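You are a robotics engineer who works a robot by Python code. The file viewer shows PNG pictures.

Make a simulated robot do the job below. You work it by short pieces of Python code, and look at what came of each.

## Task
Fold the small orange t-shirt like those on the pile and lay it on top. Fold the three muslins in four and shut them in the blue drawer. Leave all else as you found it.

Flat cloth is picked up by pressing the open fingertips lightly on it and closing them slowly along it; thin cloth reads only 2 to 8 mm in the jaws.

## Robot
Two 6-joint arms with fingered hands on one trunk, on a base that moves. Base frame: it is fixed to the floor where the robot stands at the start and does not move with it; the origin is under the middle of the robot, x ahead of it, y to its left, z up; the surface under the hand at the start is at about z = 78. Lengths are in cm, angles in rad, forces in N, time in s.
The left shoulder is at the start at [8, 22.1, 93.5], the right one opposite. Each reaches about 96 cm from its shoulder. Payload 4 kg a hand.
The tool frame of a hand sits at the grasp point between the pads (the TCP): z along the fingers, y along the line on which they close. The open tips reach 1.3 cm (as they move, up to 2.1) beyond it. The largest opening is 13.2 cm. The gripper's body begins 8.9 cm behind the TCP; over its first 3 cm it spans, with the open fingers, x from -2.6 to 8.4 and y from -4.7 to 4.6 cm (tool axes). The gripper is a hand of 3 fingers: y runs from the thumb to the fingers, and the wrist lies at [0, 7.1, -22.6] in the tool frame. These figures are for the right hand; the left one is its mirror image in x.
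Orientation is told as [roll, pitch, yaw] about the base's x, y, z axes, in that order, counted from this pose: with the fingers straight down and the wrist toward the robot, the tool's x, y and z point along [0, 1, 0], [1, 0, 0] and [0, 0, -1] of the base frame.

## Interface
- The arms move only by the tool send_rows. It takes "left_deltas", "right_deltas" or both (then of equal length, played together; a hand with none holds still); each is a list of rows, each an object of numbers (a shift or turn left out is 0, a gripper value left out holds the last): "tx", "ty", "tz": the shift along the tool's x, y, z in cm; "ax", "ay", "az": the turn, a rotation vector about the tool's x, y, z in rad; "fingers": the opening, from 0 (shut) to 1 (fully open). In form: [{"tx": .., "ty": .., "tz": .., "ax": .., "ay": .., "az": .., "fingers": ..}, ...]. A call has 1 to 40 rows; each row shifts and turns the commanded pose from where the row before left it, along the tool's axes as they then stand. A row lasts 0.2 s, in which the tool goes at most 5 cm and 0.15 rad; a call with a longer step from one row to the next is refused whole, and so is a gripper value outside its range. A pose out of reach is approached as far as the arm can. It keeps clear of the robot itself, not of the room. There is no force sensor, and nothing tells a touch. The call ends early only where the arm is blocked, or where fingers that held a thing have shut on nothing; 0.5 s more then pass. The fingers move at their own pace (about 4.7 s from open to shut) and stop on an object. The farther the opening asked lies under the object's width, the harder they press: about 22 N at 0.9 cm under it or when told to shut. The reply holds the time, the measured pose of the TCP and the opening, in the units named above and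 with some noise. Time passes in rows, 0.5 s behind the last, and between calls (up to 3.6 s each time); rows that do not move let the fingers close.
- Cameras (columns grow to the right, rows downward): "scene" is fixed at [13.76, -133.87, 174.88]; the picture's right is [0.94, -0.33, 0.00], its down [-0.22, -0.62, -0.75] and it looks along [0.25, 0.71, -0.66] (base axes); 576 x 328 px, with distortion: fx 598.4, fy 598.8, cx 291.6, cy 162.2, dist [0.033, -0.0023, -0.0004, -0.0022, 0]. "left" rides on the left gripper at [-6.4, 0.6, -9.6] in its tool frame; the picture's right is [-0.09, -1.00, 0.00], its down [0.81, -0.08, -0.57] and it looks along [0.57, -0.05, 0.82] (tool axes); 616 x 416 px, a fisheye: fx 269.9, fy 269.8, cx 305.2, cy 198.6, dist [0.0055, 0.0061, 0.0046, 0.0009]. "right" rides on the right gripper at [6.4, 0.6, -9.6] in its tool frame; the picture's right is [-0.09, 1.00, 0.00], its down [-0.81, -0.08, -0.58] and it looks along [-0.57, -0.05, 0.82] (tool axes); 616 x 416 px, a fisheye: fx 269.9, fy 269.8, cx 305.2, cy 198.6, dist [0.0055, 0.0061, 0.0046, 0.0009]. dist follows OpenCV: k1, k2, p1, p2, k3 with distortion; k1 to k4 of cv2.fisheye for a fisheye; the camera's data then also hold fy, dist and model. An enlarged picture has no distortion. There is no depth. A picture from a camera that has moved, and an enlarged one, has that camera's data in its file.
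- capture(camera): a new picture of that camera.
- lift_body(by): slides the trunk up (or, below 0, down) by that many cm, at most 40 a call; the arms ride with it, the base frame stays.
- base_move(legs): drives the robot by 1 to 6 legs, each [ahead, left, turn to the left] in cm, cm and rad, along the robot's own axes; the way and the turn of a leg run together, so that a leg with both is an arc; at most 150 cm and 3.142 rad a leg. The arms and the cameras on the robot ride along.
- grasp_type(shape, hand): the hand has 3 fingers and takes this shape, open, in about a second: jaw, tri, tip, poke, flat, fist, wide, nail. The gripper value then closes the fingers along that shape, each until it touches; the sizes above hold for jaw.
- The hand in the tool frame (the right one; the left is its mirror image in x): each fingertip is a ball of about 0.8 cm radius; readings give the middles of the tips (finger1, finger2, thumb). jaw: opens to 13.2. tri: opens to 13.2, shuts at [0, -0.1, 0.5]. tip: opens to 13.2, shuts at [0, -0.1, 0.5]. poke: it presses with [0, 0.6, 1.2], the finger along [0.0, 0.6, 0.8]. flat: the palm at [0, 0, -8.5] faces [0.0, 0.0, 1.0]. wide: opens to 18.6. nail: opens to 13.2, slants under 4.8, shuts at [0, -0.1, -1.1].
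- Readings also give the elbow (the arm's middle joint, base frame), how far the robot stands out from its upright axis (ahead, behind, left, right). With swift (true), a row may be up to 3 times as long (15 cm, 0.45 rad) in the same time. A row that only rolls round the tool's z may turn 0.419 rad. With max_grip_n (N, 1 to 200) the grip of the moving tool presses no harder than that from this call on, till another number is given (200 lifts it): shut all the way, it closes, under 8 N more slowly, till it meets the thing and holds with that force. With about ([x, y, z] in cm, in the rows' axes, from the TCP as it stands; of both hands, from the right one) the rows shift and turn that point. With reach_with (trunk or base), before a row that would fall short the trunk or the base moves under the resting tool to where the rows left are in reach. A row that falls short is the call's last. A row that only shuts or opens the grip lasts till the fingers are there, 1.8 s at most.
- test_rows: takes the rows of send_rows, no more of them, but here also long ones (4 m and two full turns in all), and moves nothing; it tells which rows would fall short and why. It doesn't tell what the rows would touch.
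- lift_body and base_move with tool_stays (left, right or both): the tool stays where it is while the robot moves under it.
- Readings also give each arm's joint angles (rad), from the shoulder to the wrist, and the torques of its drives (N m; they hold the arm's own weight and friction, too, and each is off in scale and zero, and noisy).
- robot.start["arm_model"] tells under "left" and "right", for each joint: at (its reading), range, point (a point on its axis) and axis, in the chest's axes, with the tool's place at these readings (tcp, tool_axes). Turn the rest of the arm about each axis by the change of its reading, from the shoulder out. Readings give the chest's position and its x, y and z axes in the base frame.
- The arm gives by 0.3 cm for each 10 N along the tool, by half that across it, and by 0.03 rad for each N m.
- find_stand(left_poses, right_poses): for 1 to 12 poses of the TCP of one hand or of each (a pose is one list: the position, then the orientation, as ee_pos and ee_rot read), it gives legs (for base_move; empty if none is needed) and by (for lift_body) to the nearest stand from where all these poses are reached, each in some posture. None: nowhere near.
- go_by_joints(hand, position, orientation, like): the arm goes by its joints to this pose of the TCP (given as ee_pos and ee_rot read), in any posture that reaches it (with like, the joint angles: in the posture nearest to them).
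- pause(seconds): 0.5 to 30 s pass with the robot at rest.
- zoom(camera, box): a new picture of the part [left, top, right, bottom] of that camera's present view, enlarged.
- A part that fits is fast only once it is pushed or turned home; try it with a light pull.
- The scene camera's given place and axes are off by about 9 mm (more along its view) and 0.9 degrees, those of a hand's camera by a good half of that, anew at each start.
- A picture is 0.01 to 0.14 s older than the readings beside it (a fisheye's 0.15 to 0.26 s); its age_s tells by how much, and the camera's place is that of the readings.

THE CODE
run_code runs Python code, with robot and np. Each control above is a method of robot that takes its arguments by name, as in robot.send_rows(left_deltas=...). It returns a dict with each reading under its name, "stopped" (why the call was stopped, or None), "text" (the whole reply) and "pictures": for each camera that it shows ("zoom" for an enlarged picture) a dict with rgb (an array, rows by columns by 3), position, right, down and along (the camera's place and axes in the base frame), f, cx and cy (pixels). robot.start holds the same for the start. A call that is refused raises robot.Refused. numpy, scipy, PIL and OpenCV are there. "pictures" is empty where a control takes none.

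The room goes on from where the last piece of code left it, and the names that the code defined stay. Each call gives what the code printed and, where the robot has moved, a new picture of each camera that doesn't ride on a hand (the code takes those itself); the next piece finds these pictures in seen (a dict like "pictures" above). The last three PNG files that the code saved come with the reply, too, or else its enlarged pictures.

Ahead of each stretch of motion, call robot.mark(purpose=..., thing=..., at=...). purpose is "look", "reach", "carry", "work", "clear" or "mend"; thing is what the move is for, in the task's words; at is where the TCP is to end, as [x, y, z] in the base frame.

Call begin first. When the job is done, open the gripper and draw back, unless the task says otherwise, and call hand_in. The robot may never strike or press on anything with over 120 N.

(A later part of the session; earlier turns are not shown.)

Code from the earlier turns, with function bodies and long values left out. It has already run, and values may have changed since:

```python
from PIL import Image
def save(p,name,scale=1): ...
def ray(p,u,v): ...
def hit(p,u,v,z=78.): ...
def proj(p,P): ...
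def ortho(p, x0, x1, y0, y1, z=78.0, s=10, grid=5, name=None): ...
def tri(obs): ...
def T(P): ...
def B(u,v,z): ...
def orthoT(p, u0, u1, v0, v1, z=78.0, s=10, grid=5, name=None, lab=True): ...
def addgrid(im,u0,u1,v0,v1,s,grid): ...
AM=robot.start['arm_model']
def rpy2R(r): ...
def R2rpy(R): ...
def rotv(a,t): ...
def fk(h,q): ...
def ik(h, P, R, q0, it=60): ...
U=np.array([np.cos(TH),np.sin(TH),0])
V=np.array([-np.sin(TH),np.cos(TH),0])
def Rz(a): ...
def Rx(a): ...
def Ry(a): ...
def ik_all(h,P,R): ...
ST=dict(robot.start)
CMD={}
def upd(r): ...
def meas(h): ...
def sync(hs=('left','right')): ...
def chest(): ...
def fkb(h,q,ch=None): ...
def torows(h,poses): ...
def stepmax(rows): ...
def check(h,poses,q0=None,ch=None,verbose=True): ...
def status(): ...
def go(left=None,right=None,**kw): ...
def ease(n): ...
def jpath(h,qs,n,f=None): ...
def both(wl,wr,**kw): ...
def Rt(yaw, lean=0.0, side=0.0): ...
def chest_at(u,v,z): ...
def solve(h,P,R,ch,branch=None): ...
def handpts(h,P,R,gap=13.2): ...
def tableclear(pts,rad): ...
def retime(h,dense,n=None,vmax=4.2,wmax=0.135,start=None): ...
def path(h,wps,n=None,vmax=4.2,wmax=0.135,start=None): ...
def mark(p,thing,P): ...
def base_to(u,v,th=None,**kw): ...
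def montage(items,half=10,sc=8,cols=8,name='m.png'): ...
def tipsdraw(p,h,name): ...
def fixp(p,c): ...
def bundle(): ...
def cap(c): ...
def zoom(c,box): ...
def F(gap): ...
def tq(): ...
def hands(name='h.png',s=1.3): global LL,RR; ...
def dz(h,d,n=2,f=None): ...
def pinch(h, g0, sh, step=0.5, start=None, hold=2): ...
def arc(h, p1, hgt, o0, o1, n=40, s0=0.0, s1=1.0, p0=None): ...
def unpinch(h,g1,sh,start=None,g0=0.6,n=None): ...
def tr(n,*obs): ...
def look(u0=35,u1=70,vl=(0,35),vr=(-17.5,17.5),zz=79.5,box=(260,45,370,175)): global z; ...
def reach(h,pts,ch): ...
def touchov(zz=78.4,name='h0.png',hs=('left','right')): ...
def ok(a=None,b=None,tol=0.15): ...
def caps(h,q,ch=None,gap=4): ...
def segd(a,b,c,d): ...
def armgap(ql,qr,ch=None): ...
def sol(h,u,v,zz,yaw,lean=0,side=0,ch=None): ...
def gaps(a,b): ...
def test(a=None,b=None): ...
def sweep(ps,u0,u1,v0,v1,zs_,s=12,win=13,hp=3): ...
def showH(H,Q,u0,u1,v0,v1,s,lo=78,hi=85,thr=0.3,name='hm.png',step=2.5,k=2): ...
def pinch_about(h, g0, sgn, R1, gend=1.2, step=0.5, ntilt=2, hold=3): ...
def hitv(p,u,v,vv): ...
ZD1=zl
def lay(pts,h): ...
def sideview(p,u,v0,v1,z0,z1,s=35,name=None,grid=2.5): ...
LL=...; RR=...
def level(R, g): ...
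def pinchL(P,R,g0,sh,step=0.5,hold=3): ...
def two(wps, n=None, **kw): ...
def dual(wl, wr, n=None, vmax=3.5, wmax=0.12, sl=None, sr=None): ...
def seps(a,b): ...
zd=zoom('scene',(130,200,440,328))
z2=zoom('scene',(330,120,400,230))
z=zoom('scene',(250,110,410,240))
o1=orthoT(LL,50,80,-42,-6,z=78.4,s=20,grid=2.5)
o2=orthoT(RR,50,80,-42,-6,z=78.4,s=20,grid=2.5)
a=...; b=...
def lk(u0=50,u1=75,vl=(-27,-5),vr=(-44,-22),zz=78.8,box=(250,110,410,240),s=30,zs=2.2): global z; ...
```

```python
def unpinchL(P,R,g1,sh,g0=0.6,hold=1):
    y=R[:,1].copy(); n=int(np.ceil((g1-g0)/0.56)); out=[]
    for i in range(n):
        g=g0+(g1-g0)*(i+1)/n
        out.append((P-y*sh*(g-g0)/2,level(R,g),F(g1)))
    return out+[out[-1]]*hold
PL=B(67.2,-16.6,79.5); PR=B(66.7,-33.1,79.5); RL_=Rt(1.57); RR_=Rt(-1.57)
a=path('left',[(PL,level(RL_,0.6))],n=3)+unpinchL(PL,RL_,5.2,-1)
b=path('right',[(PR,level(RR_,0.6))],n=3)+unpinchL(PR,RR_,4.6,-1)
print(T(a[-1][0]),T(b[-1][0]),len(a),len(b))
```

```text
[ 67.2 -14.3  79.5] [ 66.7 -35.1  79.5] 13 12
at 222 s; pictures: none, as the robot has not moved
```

```python
def unpinchL(P,R,g1,sh,g0=-0.5,hold=1,extra=0.):
    y=R[:,1].copy(); n=int(np.ceil((g1-g0)/0.58)); out=[]
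    for i in range(n):
        s=(i+1)/n; g=g0+(g1-g0)*s
        out.append((P-y*sh*(g-g0)/2+y*extra*s,level(R,max(g,0.6)),F(g1)))
    return out+[out[-1]]*hold
a=path('left',[(PL,level(RL_,0.6))],n=3)+unpinchL(PL,RL_,4.3,-1,extra=0.5)
b=path('right',[(PR,level(RR_,0.6))],n=3)+unpinchL(PR,RR_,3.8,-1)
mark('work','pink muslin',a[-1][0])
if ok(a,b): go(left=a,right=b); status(); tq()
lk(vl=(-27,-5),vr=(-44,-22),zz=78.6)
```

```text
left maxerr 0.02 margins [1.76 1.37 1.15 2.18 0.43 1.31] dq 0.03 elbow zmin 104.8 qend [-0.03  0.23  0.    1.37  0.68 -1.57  1.62]
right maxerr 0.01 margins [1.64 1.39 1.18 2.19 0.52 1.23] dq 0.02 elbow zmin 105.0 qend [-0.17  0.24  0.    1.36  0.67 -1.49  1.72]
left T [ 67.3  -13.82  79.58] err [ 0.1  -0.12  0.08] rot err 0.002 gap 4.28 q [-0.04  0.23  0.    1.38  0.68 -1.57  1.62]
right T [ 66.74 -35.4   79.47] err [ 0.04 -0.15 -0.03] rot err 0.002 gap 3.89 q [-0.17  0.23  0.    1.37  0.67 -1.49  1.72]
t 225.0 chest [ 12.88 -27.54 140.54] stopped None
tqL [-0.22, 10.38, -0.67, 5.91, 0.36, -0.06, -0.09] tqR [0.22, 13.55, -0.38, 6.58, 0.23, 0.07, -0.07]
tipsL [[-1.24, 2.89, 0.55], [1.19, 2.95, 0.47], [-0.05, -3.09, 0.43]] tipsR [[1.26, 2.62, 0.55], [-1.23, 2.69, 0.49], [0.0, -2.83, 0.4]]
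at 225 s; pictures: scene, h0.png, z0.png, o1.png
```

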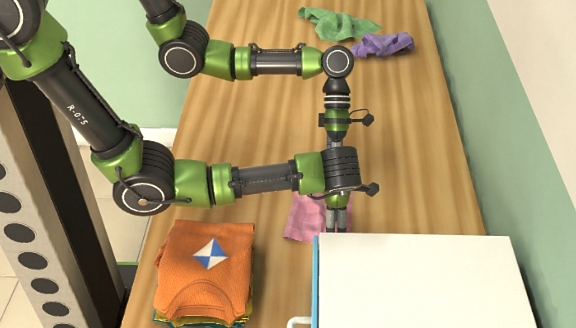

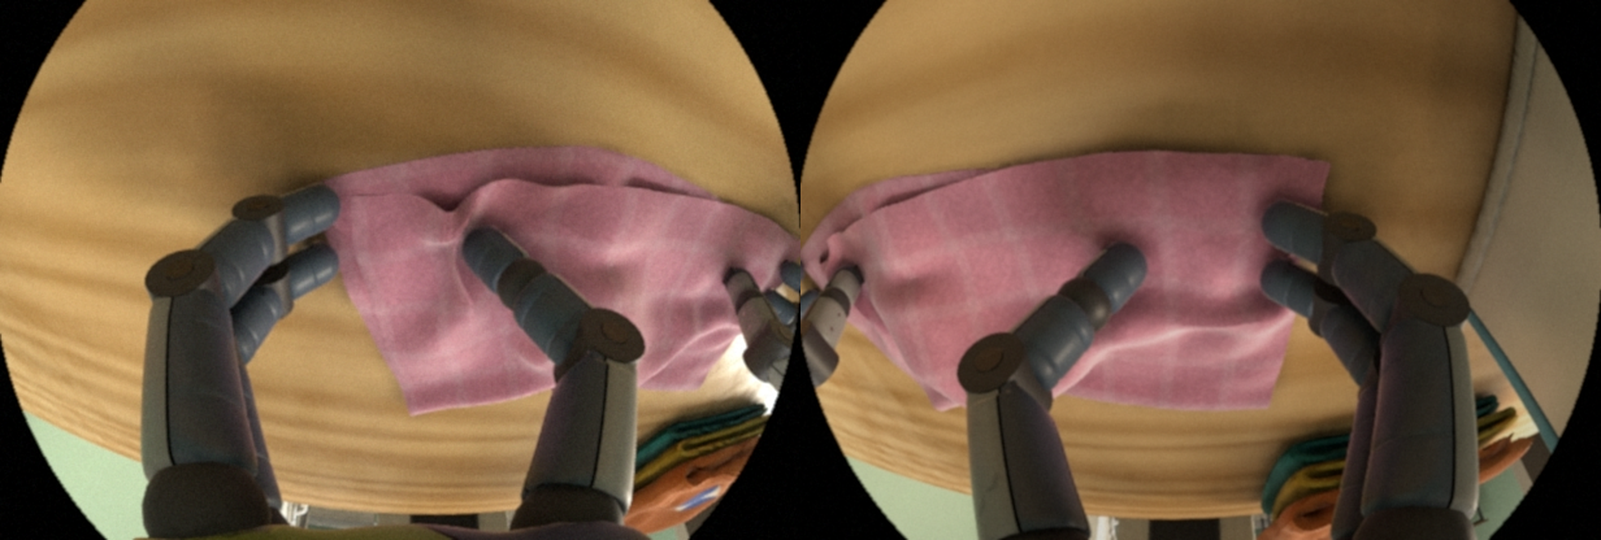

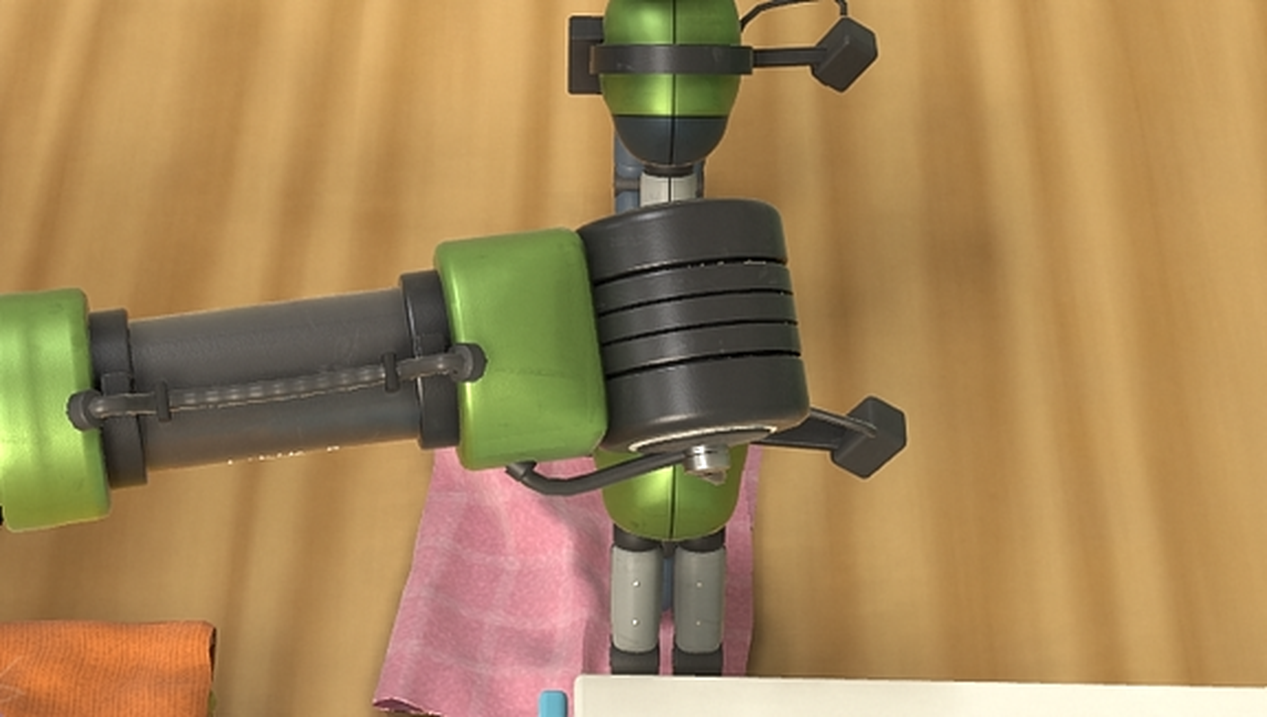

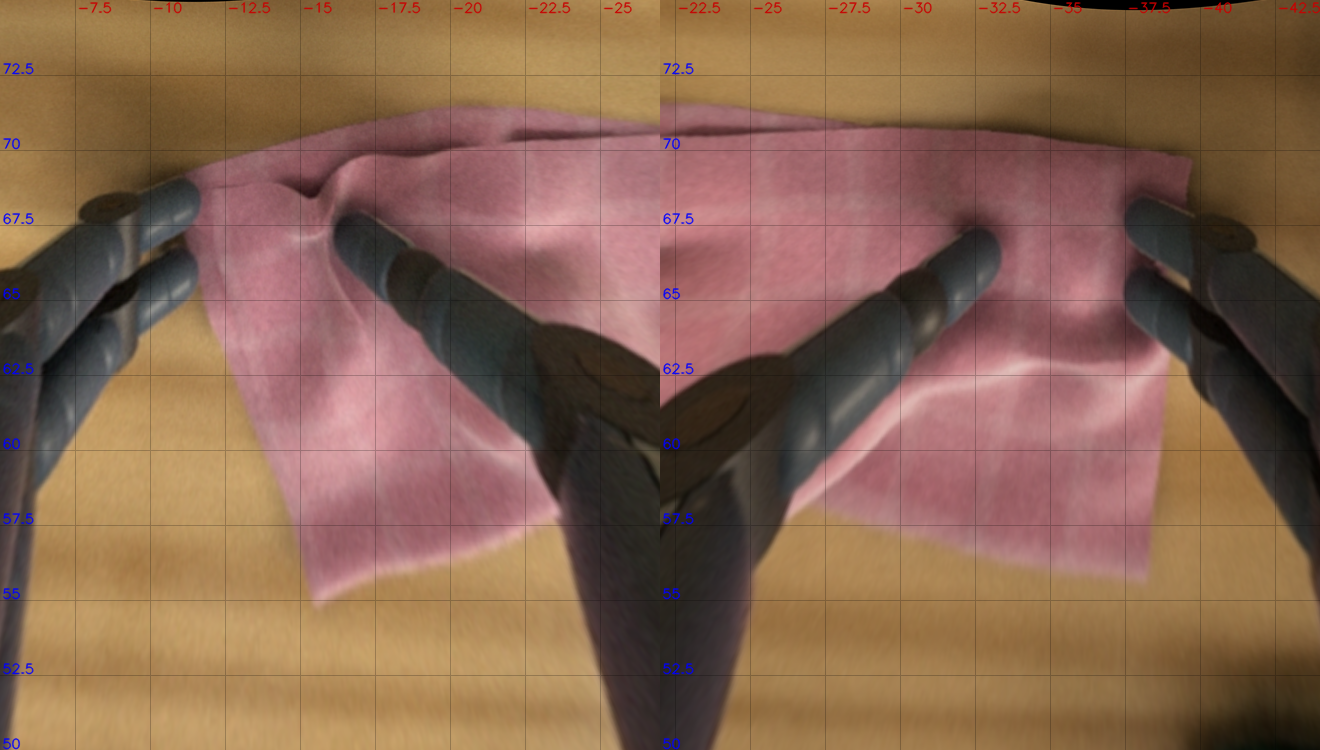

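```python
mark('reach','pink muslin',B(60,-25,87))
a,b=dual([(B(67.0,-13.8,82),Rt(1.57),None),(B(64,-14.5,86),Rt(1.57),F(3.5)),(B(60,-15.5,87),Rt(1.57),F(3.5))],
         [(B(66.6,-35.3,82),Rt(-1.57),None),(B(64,-35.1,86),Rt(-1.57),F(3.5)),(B(60,-35,87),Rt(-1.57),F(3.5))],vmax=3)
if ok(a,b): go(left=a,right=b); status()
lk(vl=(-30,-8),vr=(-42,-20),zz=78.7)
```

```text
left maxerr 0.01 margins [1.79 1.2  0.75 2.15 0.26 1.18] dq 0.11 elbow zmin 103.3 qend [-0.07  0.05  0.    1.82  0.71 -1.75  1.82]
right maxerr 0.01 margins [1.68 1.22 0.77 2.17 0.33 1.1 ] dq 0.10 elbow zmin 103.4 qend [-0.19  0.07  0.    1.79  0.69 -1.68  1.9 ]
left T [ 59.99 -15.6   87.05] err [-0.01 -0.1   0.05] rot err 0.003 gap 3.4 q [-0.08  0.04  0.    1.82  0.71 -1.75  1.82]
right T [ 59.99 -35.16  86.97] err [-0.01 -0.16 -0.03] rot err 0.001 gap 3.49 q [-0.19  0.06  0.    1.8   0.69 -1.68  1.9 ]
t 227.5 chest [ 12.83 -27.55 140.54] stopped None
at 228 s; pictures: scene, h0.png, z0.png, o1.png
```

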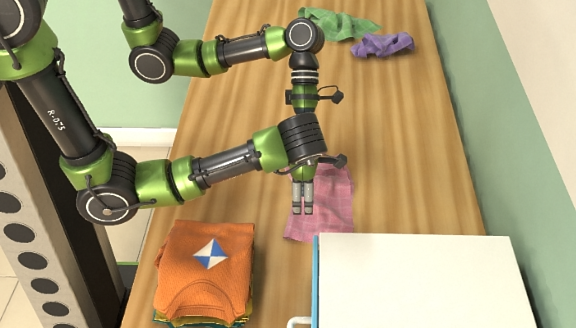

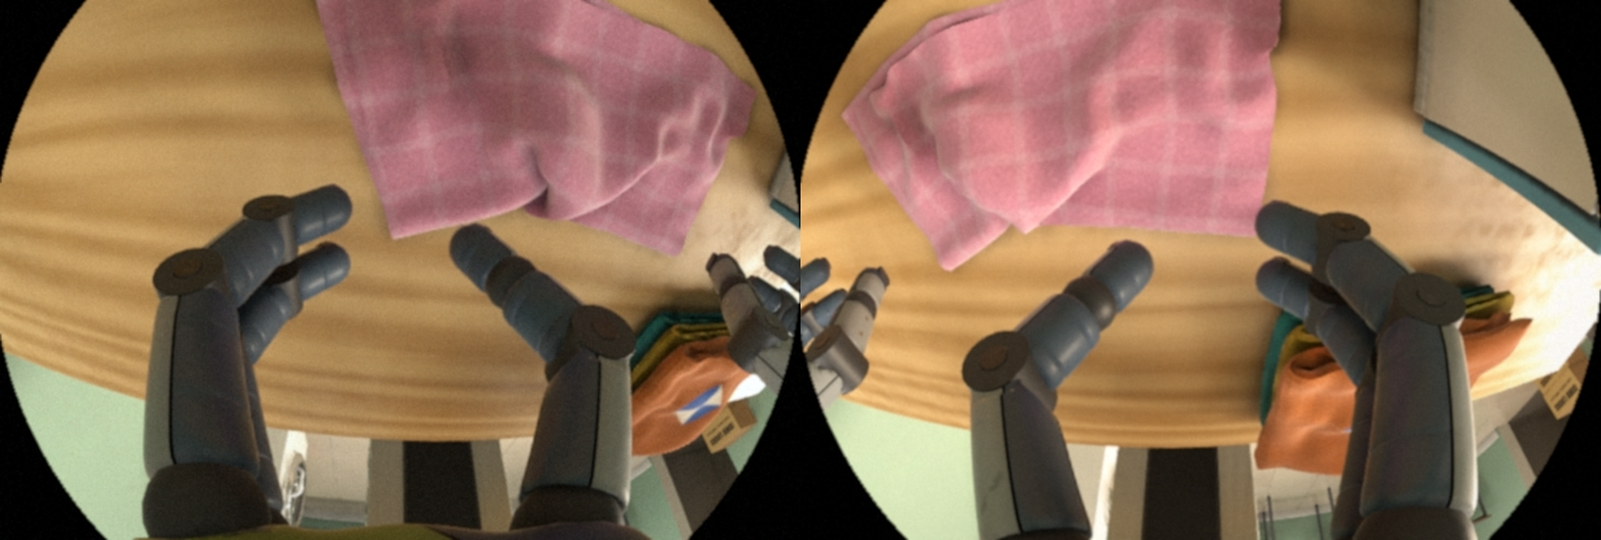

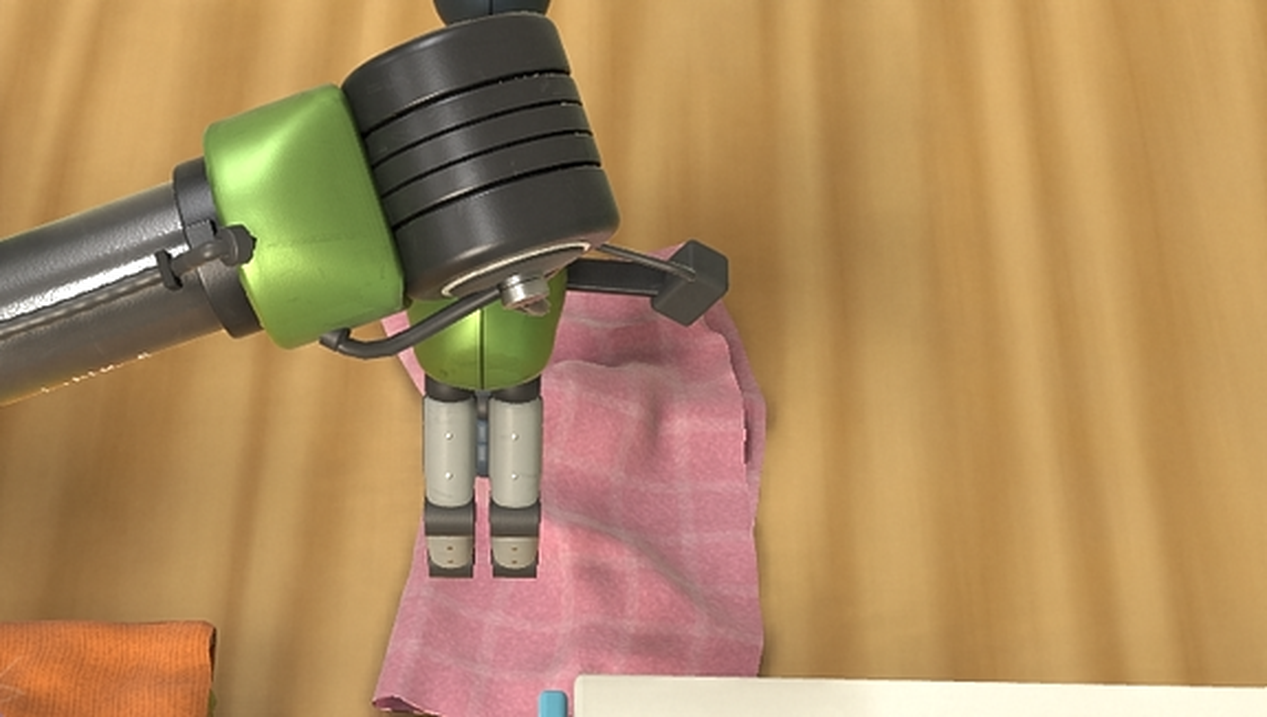

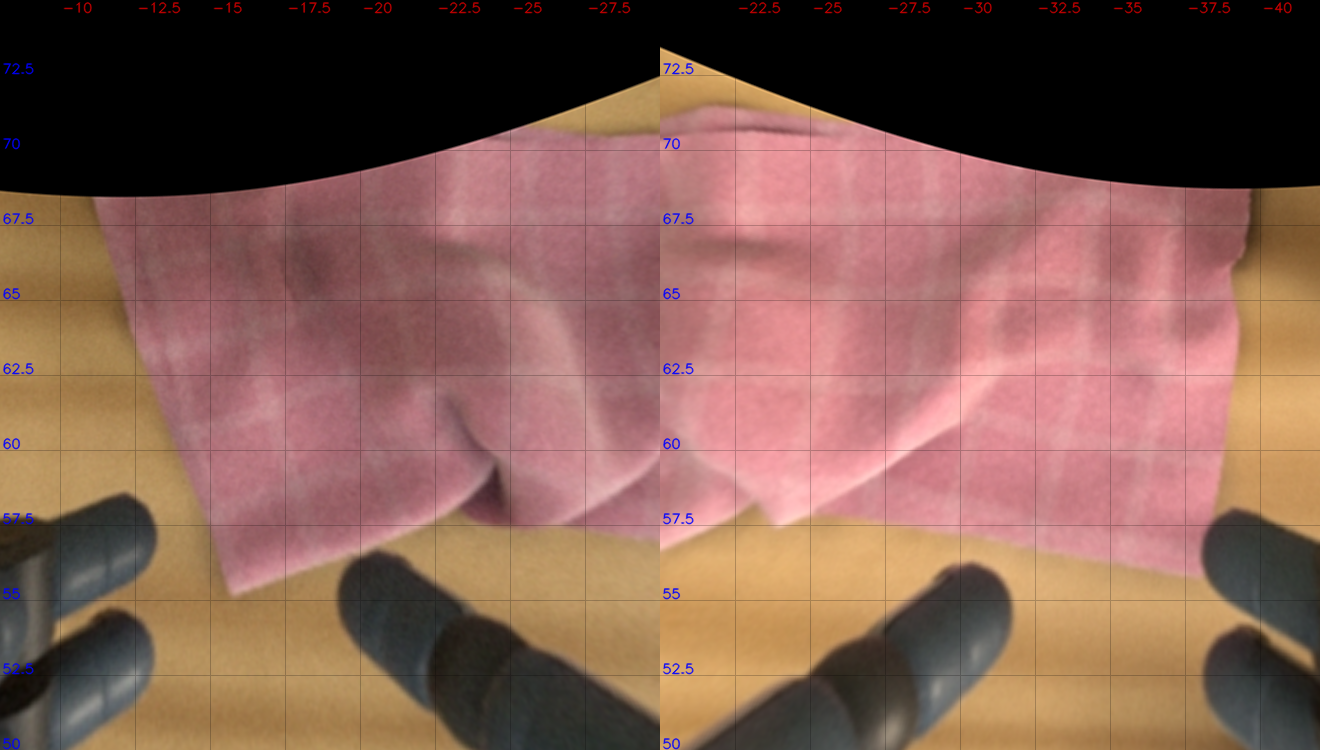

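```python
C=np.array([71,-22.])
def rotp(p,a,C=C): 
    d=np.array(p)-C; return C+np.array([d[0]*np.cos(a)-d[1]*np.sin(a),d[0]*np.sin(a)+d[1]*np.cos(a)])
pl=(58.3,-17.9); pr=(58.2,-35.3); g=1.6
a,b=dual([(B(*pl,82),level(Rt(1.57+0.335),g),F(g)),(B(*pl,79.45),level(Rt(1.57+0.335),g),F(g))],
         [(B(*pr,82),level(Rt(-1.57-0.12),g),F(g)),(B(*pr,79.45),level(Rt(-1.57-0.12),g),F(g))],vmax=2.2,wmax=0.1)
mark('reach','pink muslin',a[-1][0])
if ok(a,b): go(left=a,right=b); status()
n=6
a=[(B(*rotp(pl,-0.335*s),79.45),level(Rt(1.57+0.335*(1-s)),g),None) for s in ease(n)]
b=[(B(*rotp(pr,0.12*s),79.45),level(Rt(-1.57-0.12*(1-s)),g),None) for s in ease(n)]
mark('work','pink muslin',a[-1][0])
if ok(a,b): go(left=a,right=b); status()
lk(vl=(-30,-8),vr=(-42,-20),zz=78.7)
```

```text
left maxerr 0.01 margins [1.69 1.1  0.74 2.16 0.28 0.93] dq 0.09 elbow zmin 102.9 qend [-0.18 -0.05  0.    1.71  0.58 -1.34  2.04]
right maxerr 0.02 margins [1.65 1.14 0.77 2.18 0.34 1.07] dq 0.05 elbow zmin 103.0 qend [-0.22 -0.01  0.    1.67  0.63 -1.44  1.89]
left T [ 58.33 -18.02  79.56] err [ 0.03 -0.12  0.11] rot err 0.006 gap 1.79 q [-0.18 -0.05  0.    1.72  0.59 -1.34  2.04]
right T [ 58.21 -35.5   79.5 ] err [ 0.01 -0.2   0.05] rot err 0.006 gap 1.51 q [-0.21 -0.02  0.    1.68  0.63 -1.44  1.89]
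t 229.5 chest [ 12.77 -27.56 140.55] stopped None
left maxerr 0.01 margins [1.7  1.1  0.86 2.2  0.41 0.99] dq 0.09 elbow zmin 102.9 qend [-0.05  0.04  0.    1.61  0.66 -1.6   1.66]
right maxerr 0.01 margins [1.66 1.15 0.9  2.21 0.47 1.12] dq 0.03 elbow zmin 103.1 qend [-0.17  0.05  0.    1.6   0.66 -1.53  1.75]
left T [ 60.34 -14.14  79.52] err [-0.02 -0.19  0.07] rot err 0.005 gap 1.24 q [-0.05  0.04  0.    1.62  0.67 -1.6   1.67]
right T [ 59.88 -36.93  79.48] err [-0.01 -0.2   0.03] rot err 0.005 gap 1.67 q [-0.16  0.04  0.    1.61  0.66 -1.54  1.74]
t 231.5 chest [ 12.79 -27.56 140.54] stopped None
at 232 s; pictures: scene, h0.png, z0.png, o1.png
```

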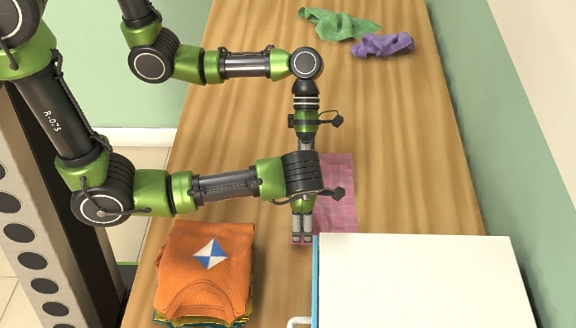

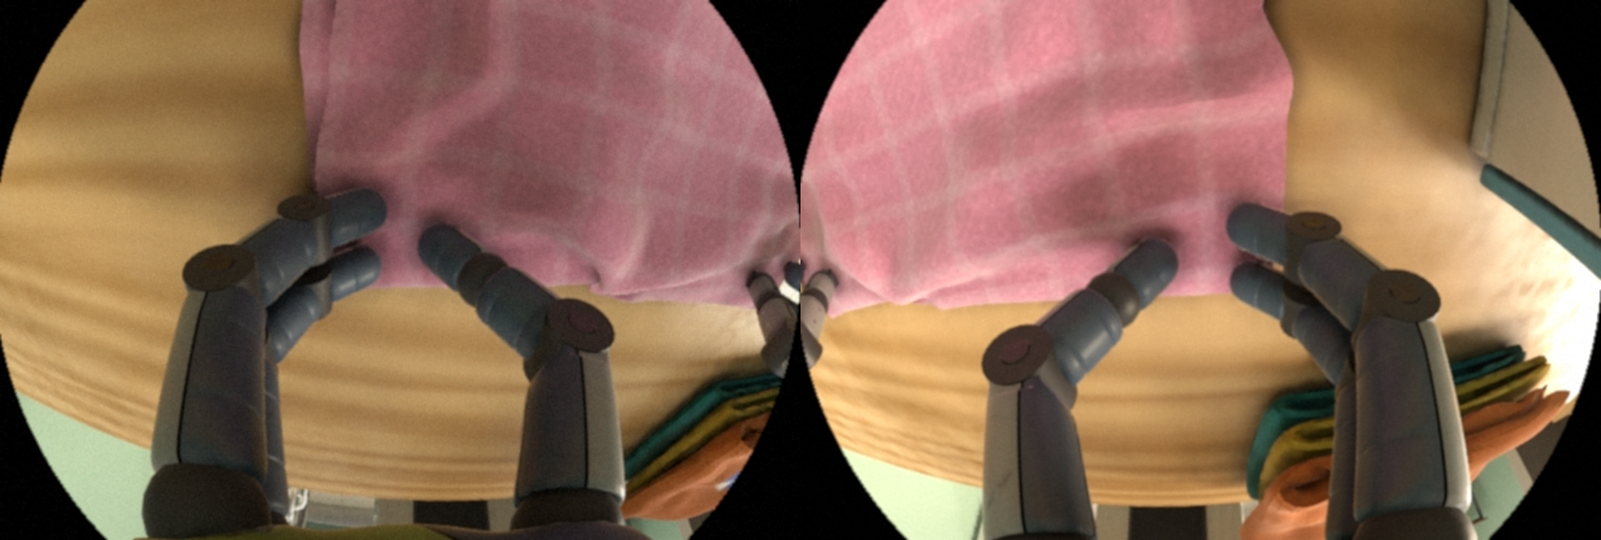

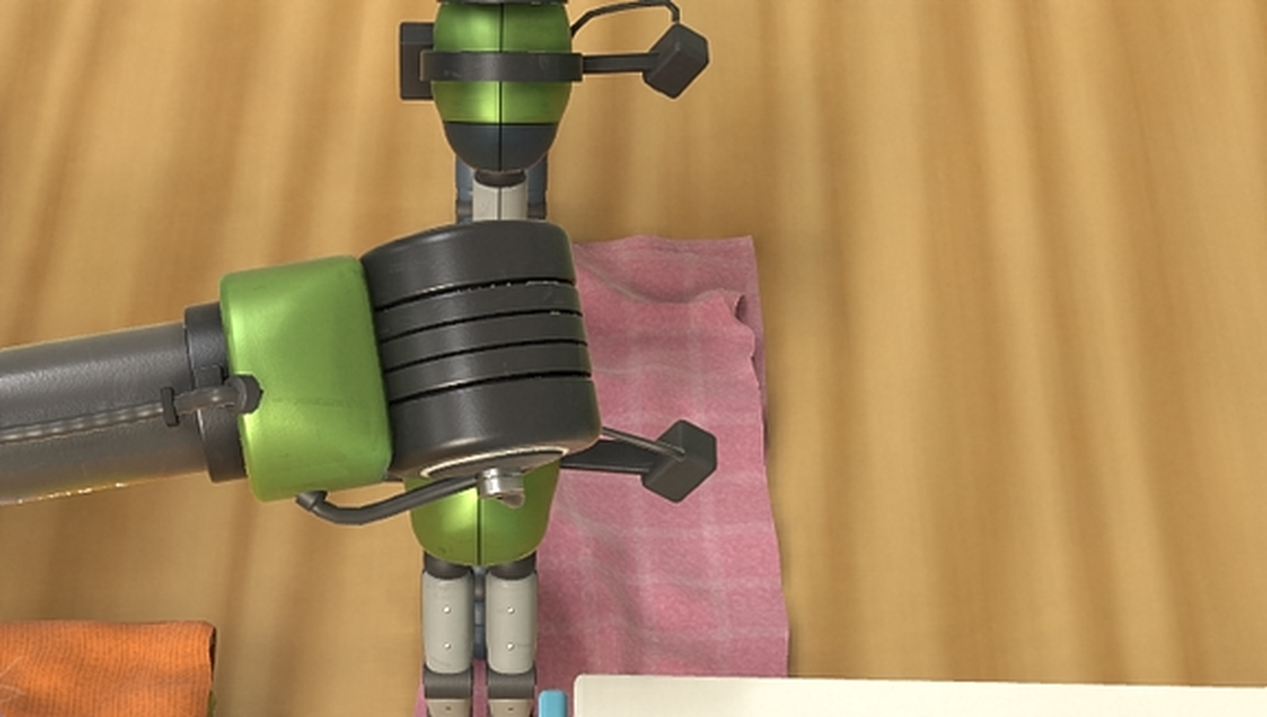

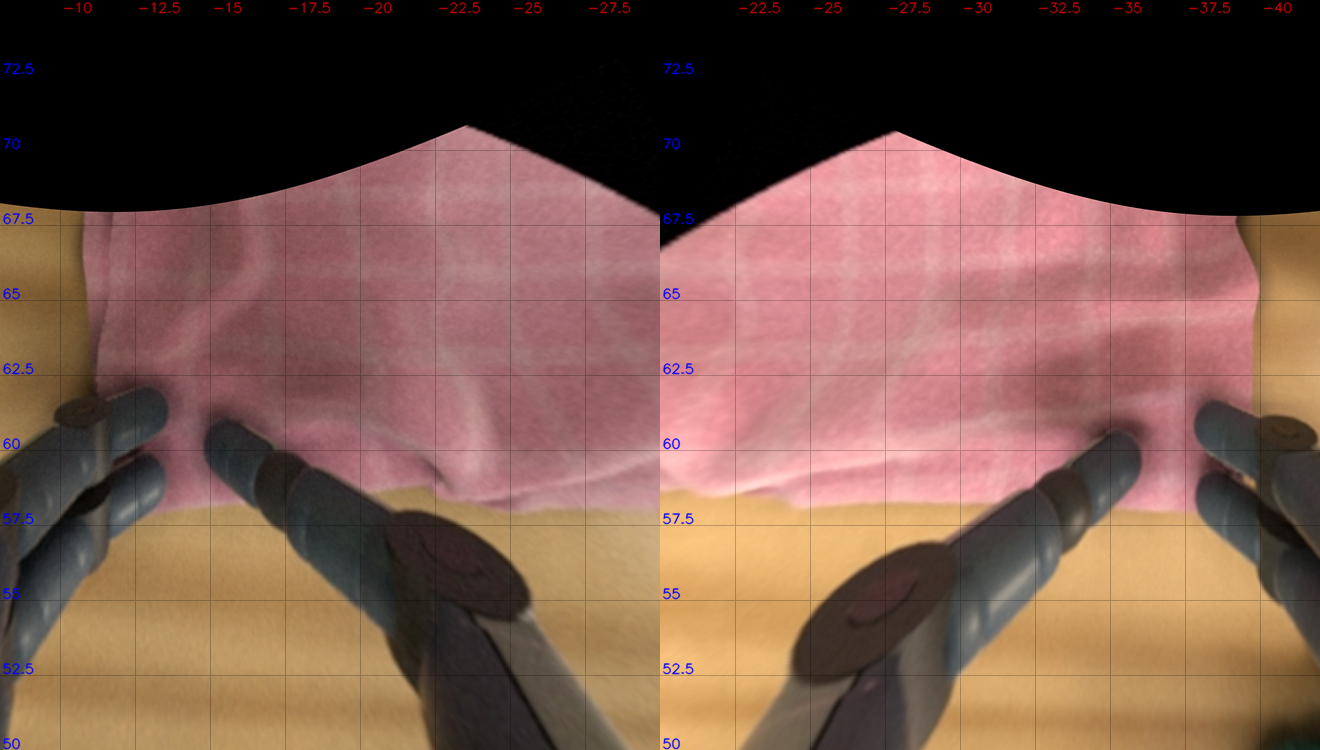

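```python
A=tr('left bend',(ZD1,561/1.6,674/1.6),(zd,601/2,623/2))
A2=tr('left foot',(ZD1,589/1.6,633/1.6),(zd,690/2,617/2))
for nm,(x,y) in dict(lb=(561,674),rb=(671,710),lf=(589,633),rf=(709,678)).items(): print(nm,T(hit(ZD1,x/1.6,y/1.6,A[2])))
tr('front top left',(ZD1,468/1.6,566/1.6),(zd,679/2,306/2))
tr('carcass top left',(ZD1,487/1.6,540/1.6),(zd,703/2,294/2))
print(T(hit(ZD1,947/1.6,744/1.6,91)),T(hit(ZD1,378/1.6,562/1.6,78.5)))
print(T(ZD1['position']))
# pile's far edge
for x,y,zz in ((460,260,85.3),(456,560,83.3),(458,345,83.3),(445,612,81),(424,640,79)): print(T(hit(zd,x/2,y/2,zz)))
```

```text
left bend [ 58.37 -63.55  86.44] [0.01 0.01]
left foot [ 61.91 -63.16  86.39] [0.59 0.59]
lb [ 58.36 -63.55  86.44]
rb [ 58.3  -74.98  86.44]
lf [ 61.31 -63.12  86.44]
rf [ 61.1  -75.35  86.44]
front top left [ 61.92 -48.34  91.15] [0.03 0.03]
carcass top left [ 63.1 -48.1  91.8] [0.03 0.03]
[ 61.57 -91.67  91.  ] [ 61.96 -48.98  78.5 ]
[ 58.4  -31.23 117.25]
[ 50.   -40.24  85.3 ]
[ 51.06 -58.11  83.3 ]
[ 50.11 -44.53  83.3 ]
[ 50.5  -59.57  81.  ]
[ 49.36 -59.9   79.  ]
at 232 s; pictures: none, as the robot has not moved
```

```python
for lean in (0.4,0.6,0.8,1.0):
    for yaw in (-3.1416,-3.0):
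        out=[]
        for u,zz in ((55,91),(58.3,86.4),(48,86.4),(45,92)):
            q,e,m=sol('right',u,-69.3,zz,yaw,lean); out.append('e%.2f m%.2f'%(e,m))
        print(lean,yaw,out,np.round(q,2))
print(np.array(AM['right']['range']))
```

```text
0.4 -3.1416 ['e0.00 m0.45', 'e0.01 m0.63', 'e0.00 m0.49', 'e0.00 m0.30'] [ 1.13 -0.43  0.    2.26  0.98 -1.32  2.01]
0.4 -3.0 ['e0.00 m0.47', 'e0.01 m0.64', 'e0.00 m0.50', 'e0.00 m0.32'] [ 1.15 -0.41  0.    2.25  1.02 -1.42  1.9 ]
0.6 -3.1416 ['e0.00 m0.49', 'e0.00 m0.67', 'e0.01 m0.56', 'e0.01 m0.38'] [ 1.28 -0.48  0.    2.19  1.25 -1.33  1.79]
0.6 -3.0 ['e0.00 m0.51', 'e0.00 m0.69', 'e0.00 m0.58', 'e0.01 m0.39'] [ 1.29 -0.45  0.    2.17  1.27 -1.44  1.69]
0.8 -3.1416 ['e0.00 m0.58', 'e0.00 m0.77', 'e0.00 m0.61', 'e0.00 m0.47'] [ 1.4  -0.49  0.    2.08  1.49 -1.4   1.61]
0.8 -3.0 ['e0.00 m0.60', 'e0.00 m0.78', 'e0.00 m0.60', 'e0.00 m0.46'] [ 1.41 -0.46  0.    2.07  1.49 -1.5   1.51]
1.0 -3.1416 ['e0.01 m0.71', 'e0.00 m0.84', 'e0.00 m0.53', 'e0.02 m0.38'] [ 1.48 -0.48  0.    1.95  1.71 -1.5   1.46]
1.0 -3.0 ['e0.01 m0.72', 'e0.00 m0.86', 'e0.00 m0.52', 'e0.00 m0.38'] [ 1.49 -0.45  0.    1.93  1.69 -1.59  1.36]
[[-1.867  1.867]
 [-1.152  2.164]
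 [ 0.     0.   ]
 [ 0.035  2.566]
 [-2.862  2.862]
 [-2.007  2.007]
 [-3.002  3.002]]
at 232 s; pictures: none, as the robot has not moved
```

```python
BOX={'pile':((32.5,51.2),(-62,-38),(78,86.5)),'case':((63.0,100),(-92,-48),(78,91.9)),'front':((61.8,63),(-91.7,-48.3),(78,91.2)),'table':((26.5,100),(-92,73),(70,78))}
def boxd(t,bx):
    lo=np.array([b[0] for b in bx]); hi=np.array([b[1] for b in bx])
    return np.linalg.norm(np.maximum(np.maximum(lo-t,t-hi),0),axis=-1)
def Tn(P): P=np.asarray(P); return np.stack([P@U,P@V,P[...,2]],-1)
def clear(h,poses,gap=3,names=None,skip=()):
    qs=check(h,poses,verbose=False)[0]; res={}
    for k,q in enumerate(qs):
        for i,(p0,p1,r) in enumerate(caps(h,q,gap=gap)):
            if i in skip: continue
            t=Tn(p0+np.linspace(0,1,12)[:,None]*(p1-p0))
            for n in (names or BOX):
                d=boxd(t,BOX[n]).min()-r
                if n not in res or d<res[n][0]: res[n]=(round(float(d),1),k,i)
    return res
HB=np.array([58.3,-69.3,86.4]); RH=Rt(-np.pi,0.8)
Pg=B(*HB)+RH[:,2]*0.3; Ppre=Pg-RH[:,2]*5
a0=[(B(60.3,-13.5,79.45),CMD['left'][1],None),(B(60.3,-13.2,79.45),CMD['left'][1],None)]; b0=[CMD['right']+(None,)]*2
a=a0+path('left',[(B(60.3,-13.2,82),Rt(1.57),None),(B(60,-11,88),Rt(1.5,0.3),None),(B(60,-8,93),Rt(1.45,0.6),None)],start=a0[-1][:2],vmax=3)
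b=b0+path('right',[(B(59.8,-36.8,82.5),Rt(-1.57),None),(B(57.5,-38,90),Rt(-1.8,0.15),F(2.6)),(B(54,-48,95),Rt(-2.3,0.45),F(2.6)),(B(53,-62,93.5),Rt(-2.9,0.72),F(2.6)),(Ppre,RH,F(2.6))])
a+= [a[-1]]*(len(b)-len(a))
print(T(Ppre),len(b),clear('right',b[3:]),gaps(a,b))
print(clear('right',path('right',[(Pg,RH),(Pg-U*10.3,RH)],start=(Ppre,RH))))
ok(a,b)
```

```text
[ 54.93 -69.3   89.67] 19 {'pile': (3.3, 12, 6), 'case': (5.3, 0, 5), 'front': (4.1, 15, 8), 'table': (3.4, 0, 6)} (10.6, 7, 7)
{'pile': (5.1, 3, 5), 'case': (2.3, 1, 8), 'front': (1.1, 1, 8), 'table': (4.4, 4, 6)}
left maxerr 0.01 margins [1.7  0.9  0.38 2.1  0.33 1.33] dq 0.14 elbow zmin 102.9 qend [ 0.16 -0.25  0.    2.19  0.76 -1.57  1.22]
right maxerr 0.02 margins [0.89 0.59 0.18 1.38 0.41 0.95] dq 0.18 elbow zmin 102.9 qend [ 0.98 -0.38  0.    1.94  1.49 -0.98  1.61]
at 232 s; pictures: none, as the robot has not moved
```

```python
mark('reach','blue drawer',Pg)
go(left=a,right=b); status()
hands('h0.png')
z=zoom('scene',(250,130,400,250)); save(z,'z0.png',2.2)
o1=orthoT(LL,52,77,-44,-6,z=78.6,s=20,grid=2.5); o2=orthoT(cap('scene'),52,77,-44,-6,z=78.6,s=20,grid=2.5)
o2=orthoT(z,52,77,-44,-6,z=78.6,s=20,grid=2.5)
Image.fromarray(np.hstack([o1,o2])).save('o1.png')
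```

```text
left T [60.01 -8.21 93.06] err [ 0.01 -0.21  0.06] rot err 0.005 gap 1.62 q [ 0.16 -0.25  0.    2.19  0.75 -1.57  1.23]
right T [ 53.79 -49.12  95.  ] err [-1.14 20.18  5.33] rot err 0.861 gap 2.57 q [ 0.24 -0.5   0.    2.39  0.78 -1.13  1.91]
t 234.5 chest [ 12.68 -27.57 140.55] stopped None
at 235 s; pictures: scene, h0.png, z0.png, o1.png
```

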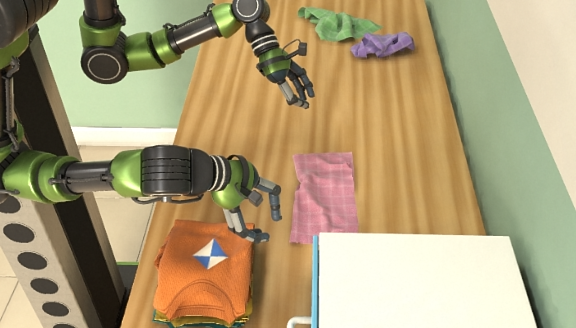

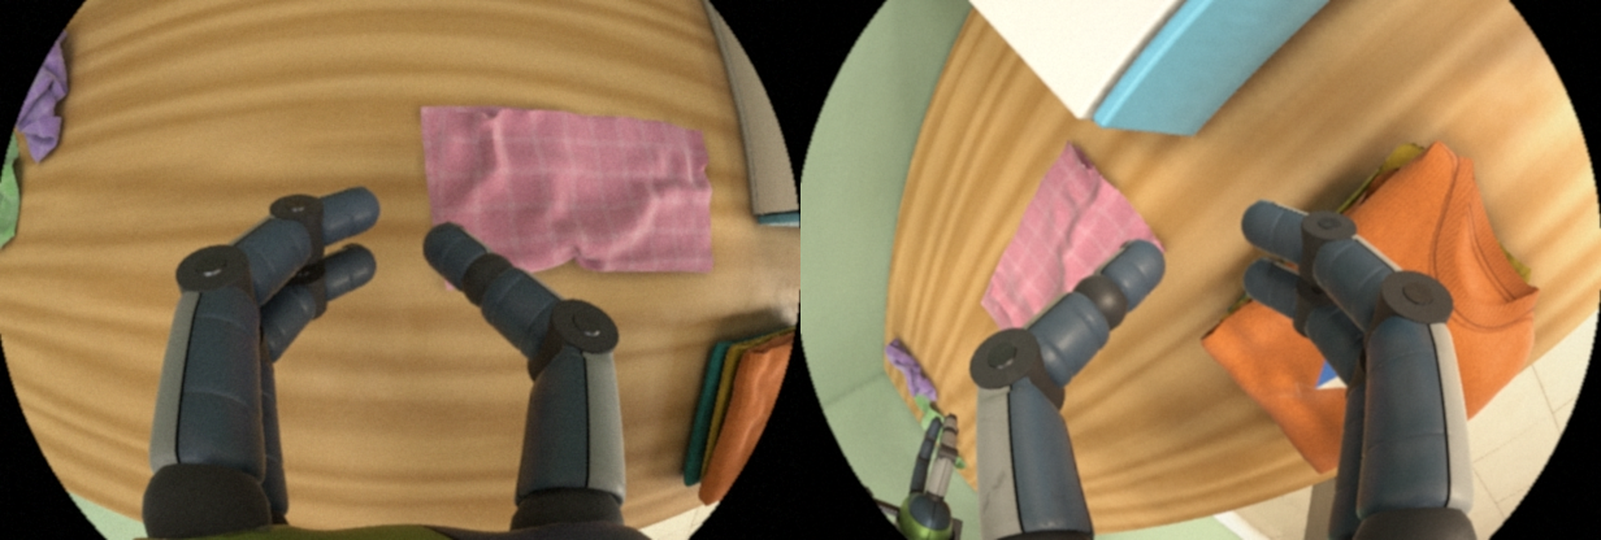

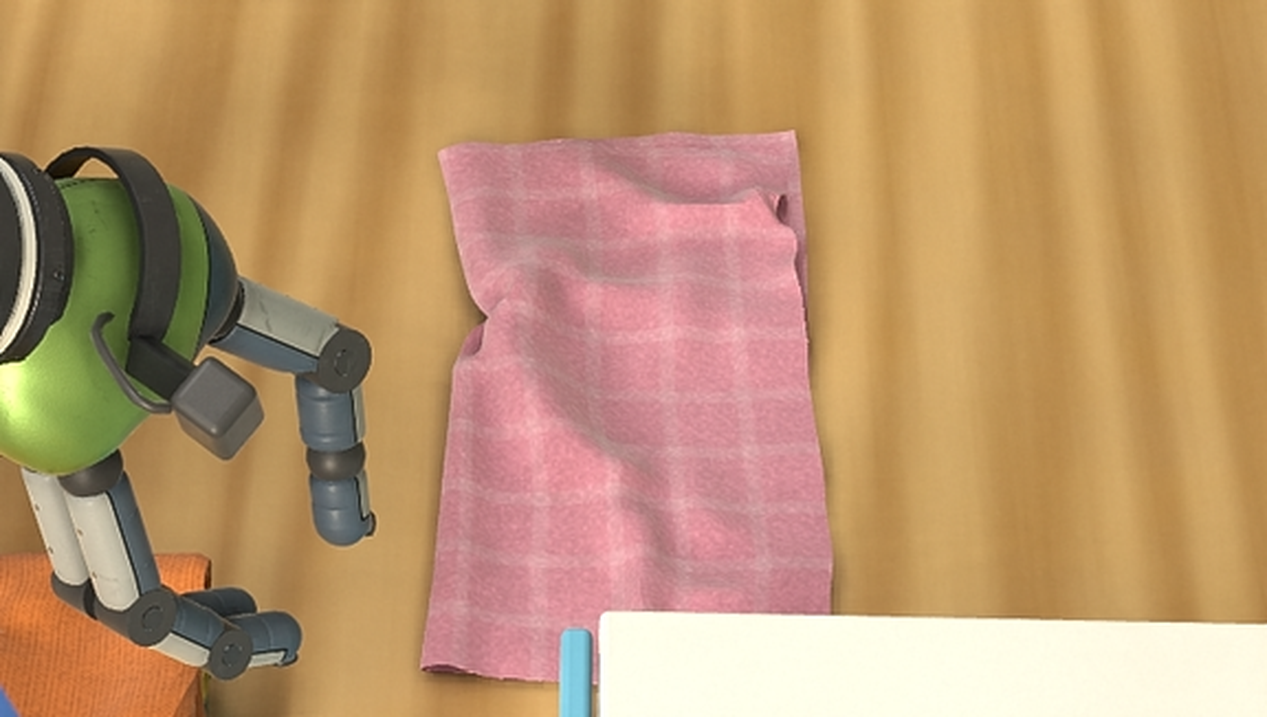

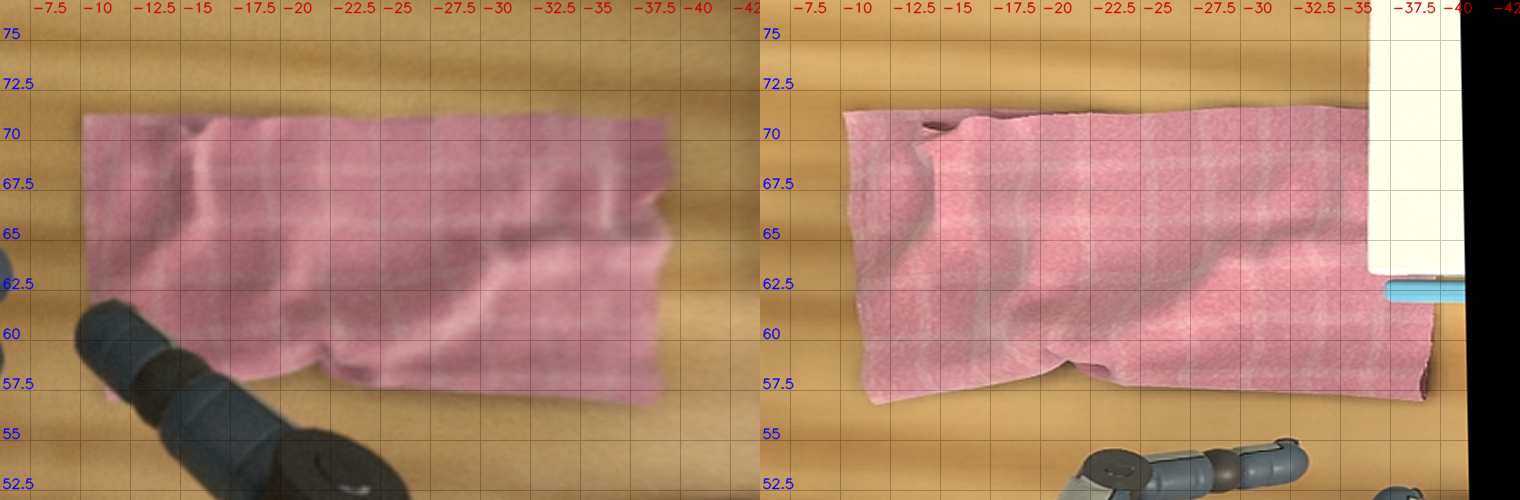

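```python
print(ST['text'][:1500] if 'text' in ST else ST.keys())
for i,x in enumerate(b): print(i,T(x[0]))
```

```text
time_s: 234.5
left_ee_pos: [53.04, -29.25, 93.06]
left_ee_rot: [-0.595, -0.073, 1.101]
left_finger_gap: 1.62
left_shape: jaw
left_fingertips: [[-1.19, 1.57, 0.42], [1.3, 1.56, 0.47], [-0.01, -1.68, 0.47]]
left_joint angles: [0.155, -0.25, 0.0, 2.194, 0.754, -1.571, 1.225]
left_joint torques: [-1.1, 2.41, -1.01, 7.22, 0.37, 0.23, -0.11]
left_elbow: [11.8, -11.3, 103.3]
right_ee_pos: [32.52, -65.18, 95.0]
right_ee_rot: [0.347, 0.325, -2.651]
right_finger_gap: 2.57
right_shape: jaw
right_fingertips: [[1.23, 2.14, 0.51], [-1.17, 2.12, 0.48], [0.01, -2.33, 0.46]]
right_joint angles: [0.244, -0.496, 0.0, 2.386, 0.777, -1.126, 1.906]
right_joint torques: [-0.1, 0.02, -0.25, 7.54, 0.28, 0.79, -0.14]
right_elbow: [-10.6, -45.3, 105.8]
right hand out of reach, approached as far as the arm can: row 12 (row 12: the arm would meet the robot's body; short by 2.6 cm and 0.122 rad)
left joints allow a turn about the tool's z of: [0.698, -1.396]
right joints allow a turn about the tool's z of: [0.698, 0.0]
trunk travel left (down, up): [-65.8, 18.2]
robot x, y, heading: [1.9, -30.42, -0.37]
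stands out: [50.0, 29.0, 32.0, 33.0]
chest position: [1.91, -30.28, 140.55]
chest axes: [[0.9324, -0.3613, -0.0009], [0.3613, 0.9324, 0.0], [0.0008, -0.0003, 1.0]]
0 [ 59.88 -36.74  79.45]
1 [ 59.88 -36.74  79.45]
2 [ 59.87 -36.75  80.43]
3 [ 59.72 -36.85  83.37]
4 [ 58.78 -37.31  87.15]
5 [ 57.49 -38.01  90.02]
6 [ 56.45 -39.25  91.7 ]
7 [ 55.59 -41.32  93.15]
8 [ 54.89 -43.87  94.25]
9 [ 54.3  -46.53  94.89]
10 [ 53.8  -48.98  94.99]
11 [ 53.3  -51.48  94.88]
12 [ 52.89 -54.12  94.66]
13 [ 52.65 -56.86  94.33]
14 [ 52.7  -59.71  93.91]
15 [ 53.14 -62.69  93.33]
16 [ 53.95 -66.07  91.68]
17 [ 54.66 -68.5   90.18]
18 [ 54.93 -69.3   89.67]
at 235 s; pictures: none, as the robot has not moved
```

```python
sync(('right',))
def go(left=None,right=None,**kw):
    d={}
    if left is not None: d['left']=list(left)
    if right is not None: d['right']=list(right)
    n=max(len(v) for v in d.values())
    for h in d:
        while len(d[h])<n: d[h].append((d[h][-1][0],d[h][-1][1],None))
    for i in range(0,n,40):
        a={h+'_deltas':torows(h,d[h][i:i+40]) for h in d}
        r=upd(robot.send_rows(**a,**kw))
        for h in d: CMD[h]=tuple(d[h][i:i+40][-1][:2])
        sh=[l for l in r['text'].split('\n') if 'short' in l or 'out of reach' in l]
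        if r['stopped'] or sh:
            print('STOPPED',r['stopped'],sh); sync(tuple(d)); break
    return r
def test(a=None,b=None,q=False):
    kw={}
    if a is not None: kw['left_deltas']=torows('left',a)[:40]
    if b is not None: kw['right_deltas']=torows('right',b)[:40]
    t=robot.test_rows(**kw)['text']; bad='short' in t or 'out of reach' in t
    if bad and not q: print('\n'.join(l[:600] for l in t.split('\n') if 'fingertips' not in l))
    return not bad
for lean in (0.3,0.5,0.8):
    RH=Rt(-np.pi,lean); Pg=B(*HB)+RH[:,2]*0.3; Ppre=Pg-RH[:,2]*5
    b=path('right',[(B(57,-58,96),Rt(-2.7,(0.47+lean)/2),None),(B(56.5,-66,94),Rt(-3.0,lean),None),(Ppre,RH,None)])
    b2=path('right',[(Pg,RH)],start=(Ppre,RH),n=2)+path('right',[(Pg-U*10.3,RH)],start=(Pg,RH),n=5)+[(Pg-U*10.3-RH[:,2]*4,RH)]
    print('LEAN',lean,len(b)); print(test(b=b+b2))
```

```text
LEAN 0.3 9
right hand would fall short: row 1, 2, 3, 4, 5, 6, 7, 8, 9, 13, 14, 15, 16, 17 (row 1: the arm would meet the robot's body; short by 0.6 cm and 0.017 rad; another posture of the arm reaches the last pose; with reach_with the robot looks for a place from which the rows are in reach)
False
LEAN 0.5 9
right hand would fall short: row 1, 2, 3, 4, 5, 6, 7, 8, 9, 13, 14, 15, 16, 17 (row 1: the arm would meet the robot's body; short by 0.7 cm and 0.017 rad; another posture of the arm reaches the last pose; with reach_with the robot looks for a place from which the rows are in reach)
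False
LEAN 0.8 9
right hand would fall short: row 1, 2, 3, 4, 5, 6, 7, 8, 9, 13, 14, 15, 16, 17 (row 1: the arm would meet the robot's body; short by 0.7 cm and 0.035 rad; another posture of the arm reaches the last pose; with reach_with the robot looks for a place from which the rows are in reach)
False
at 235 s; pictures: scene
```

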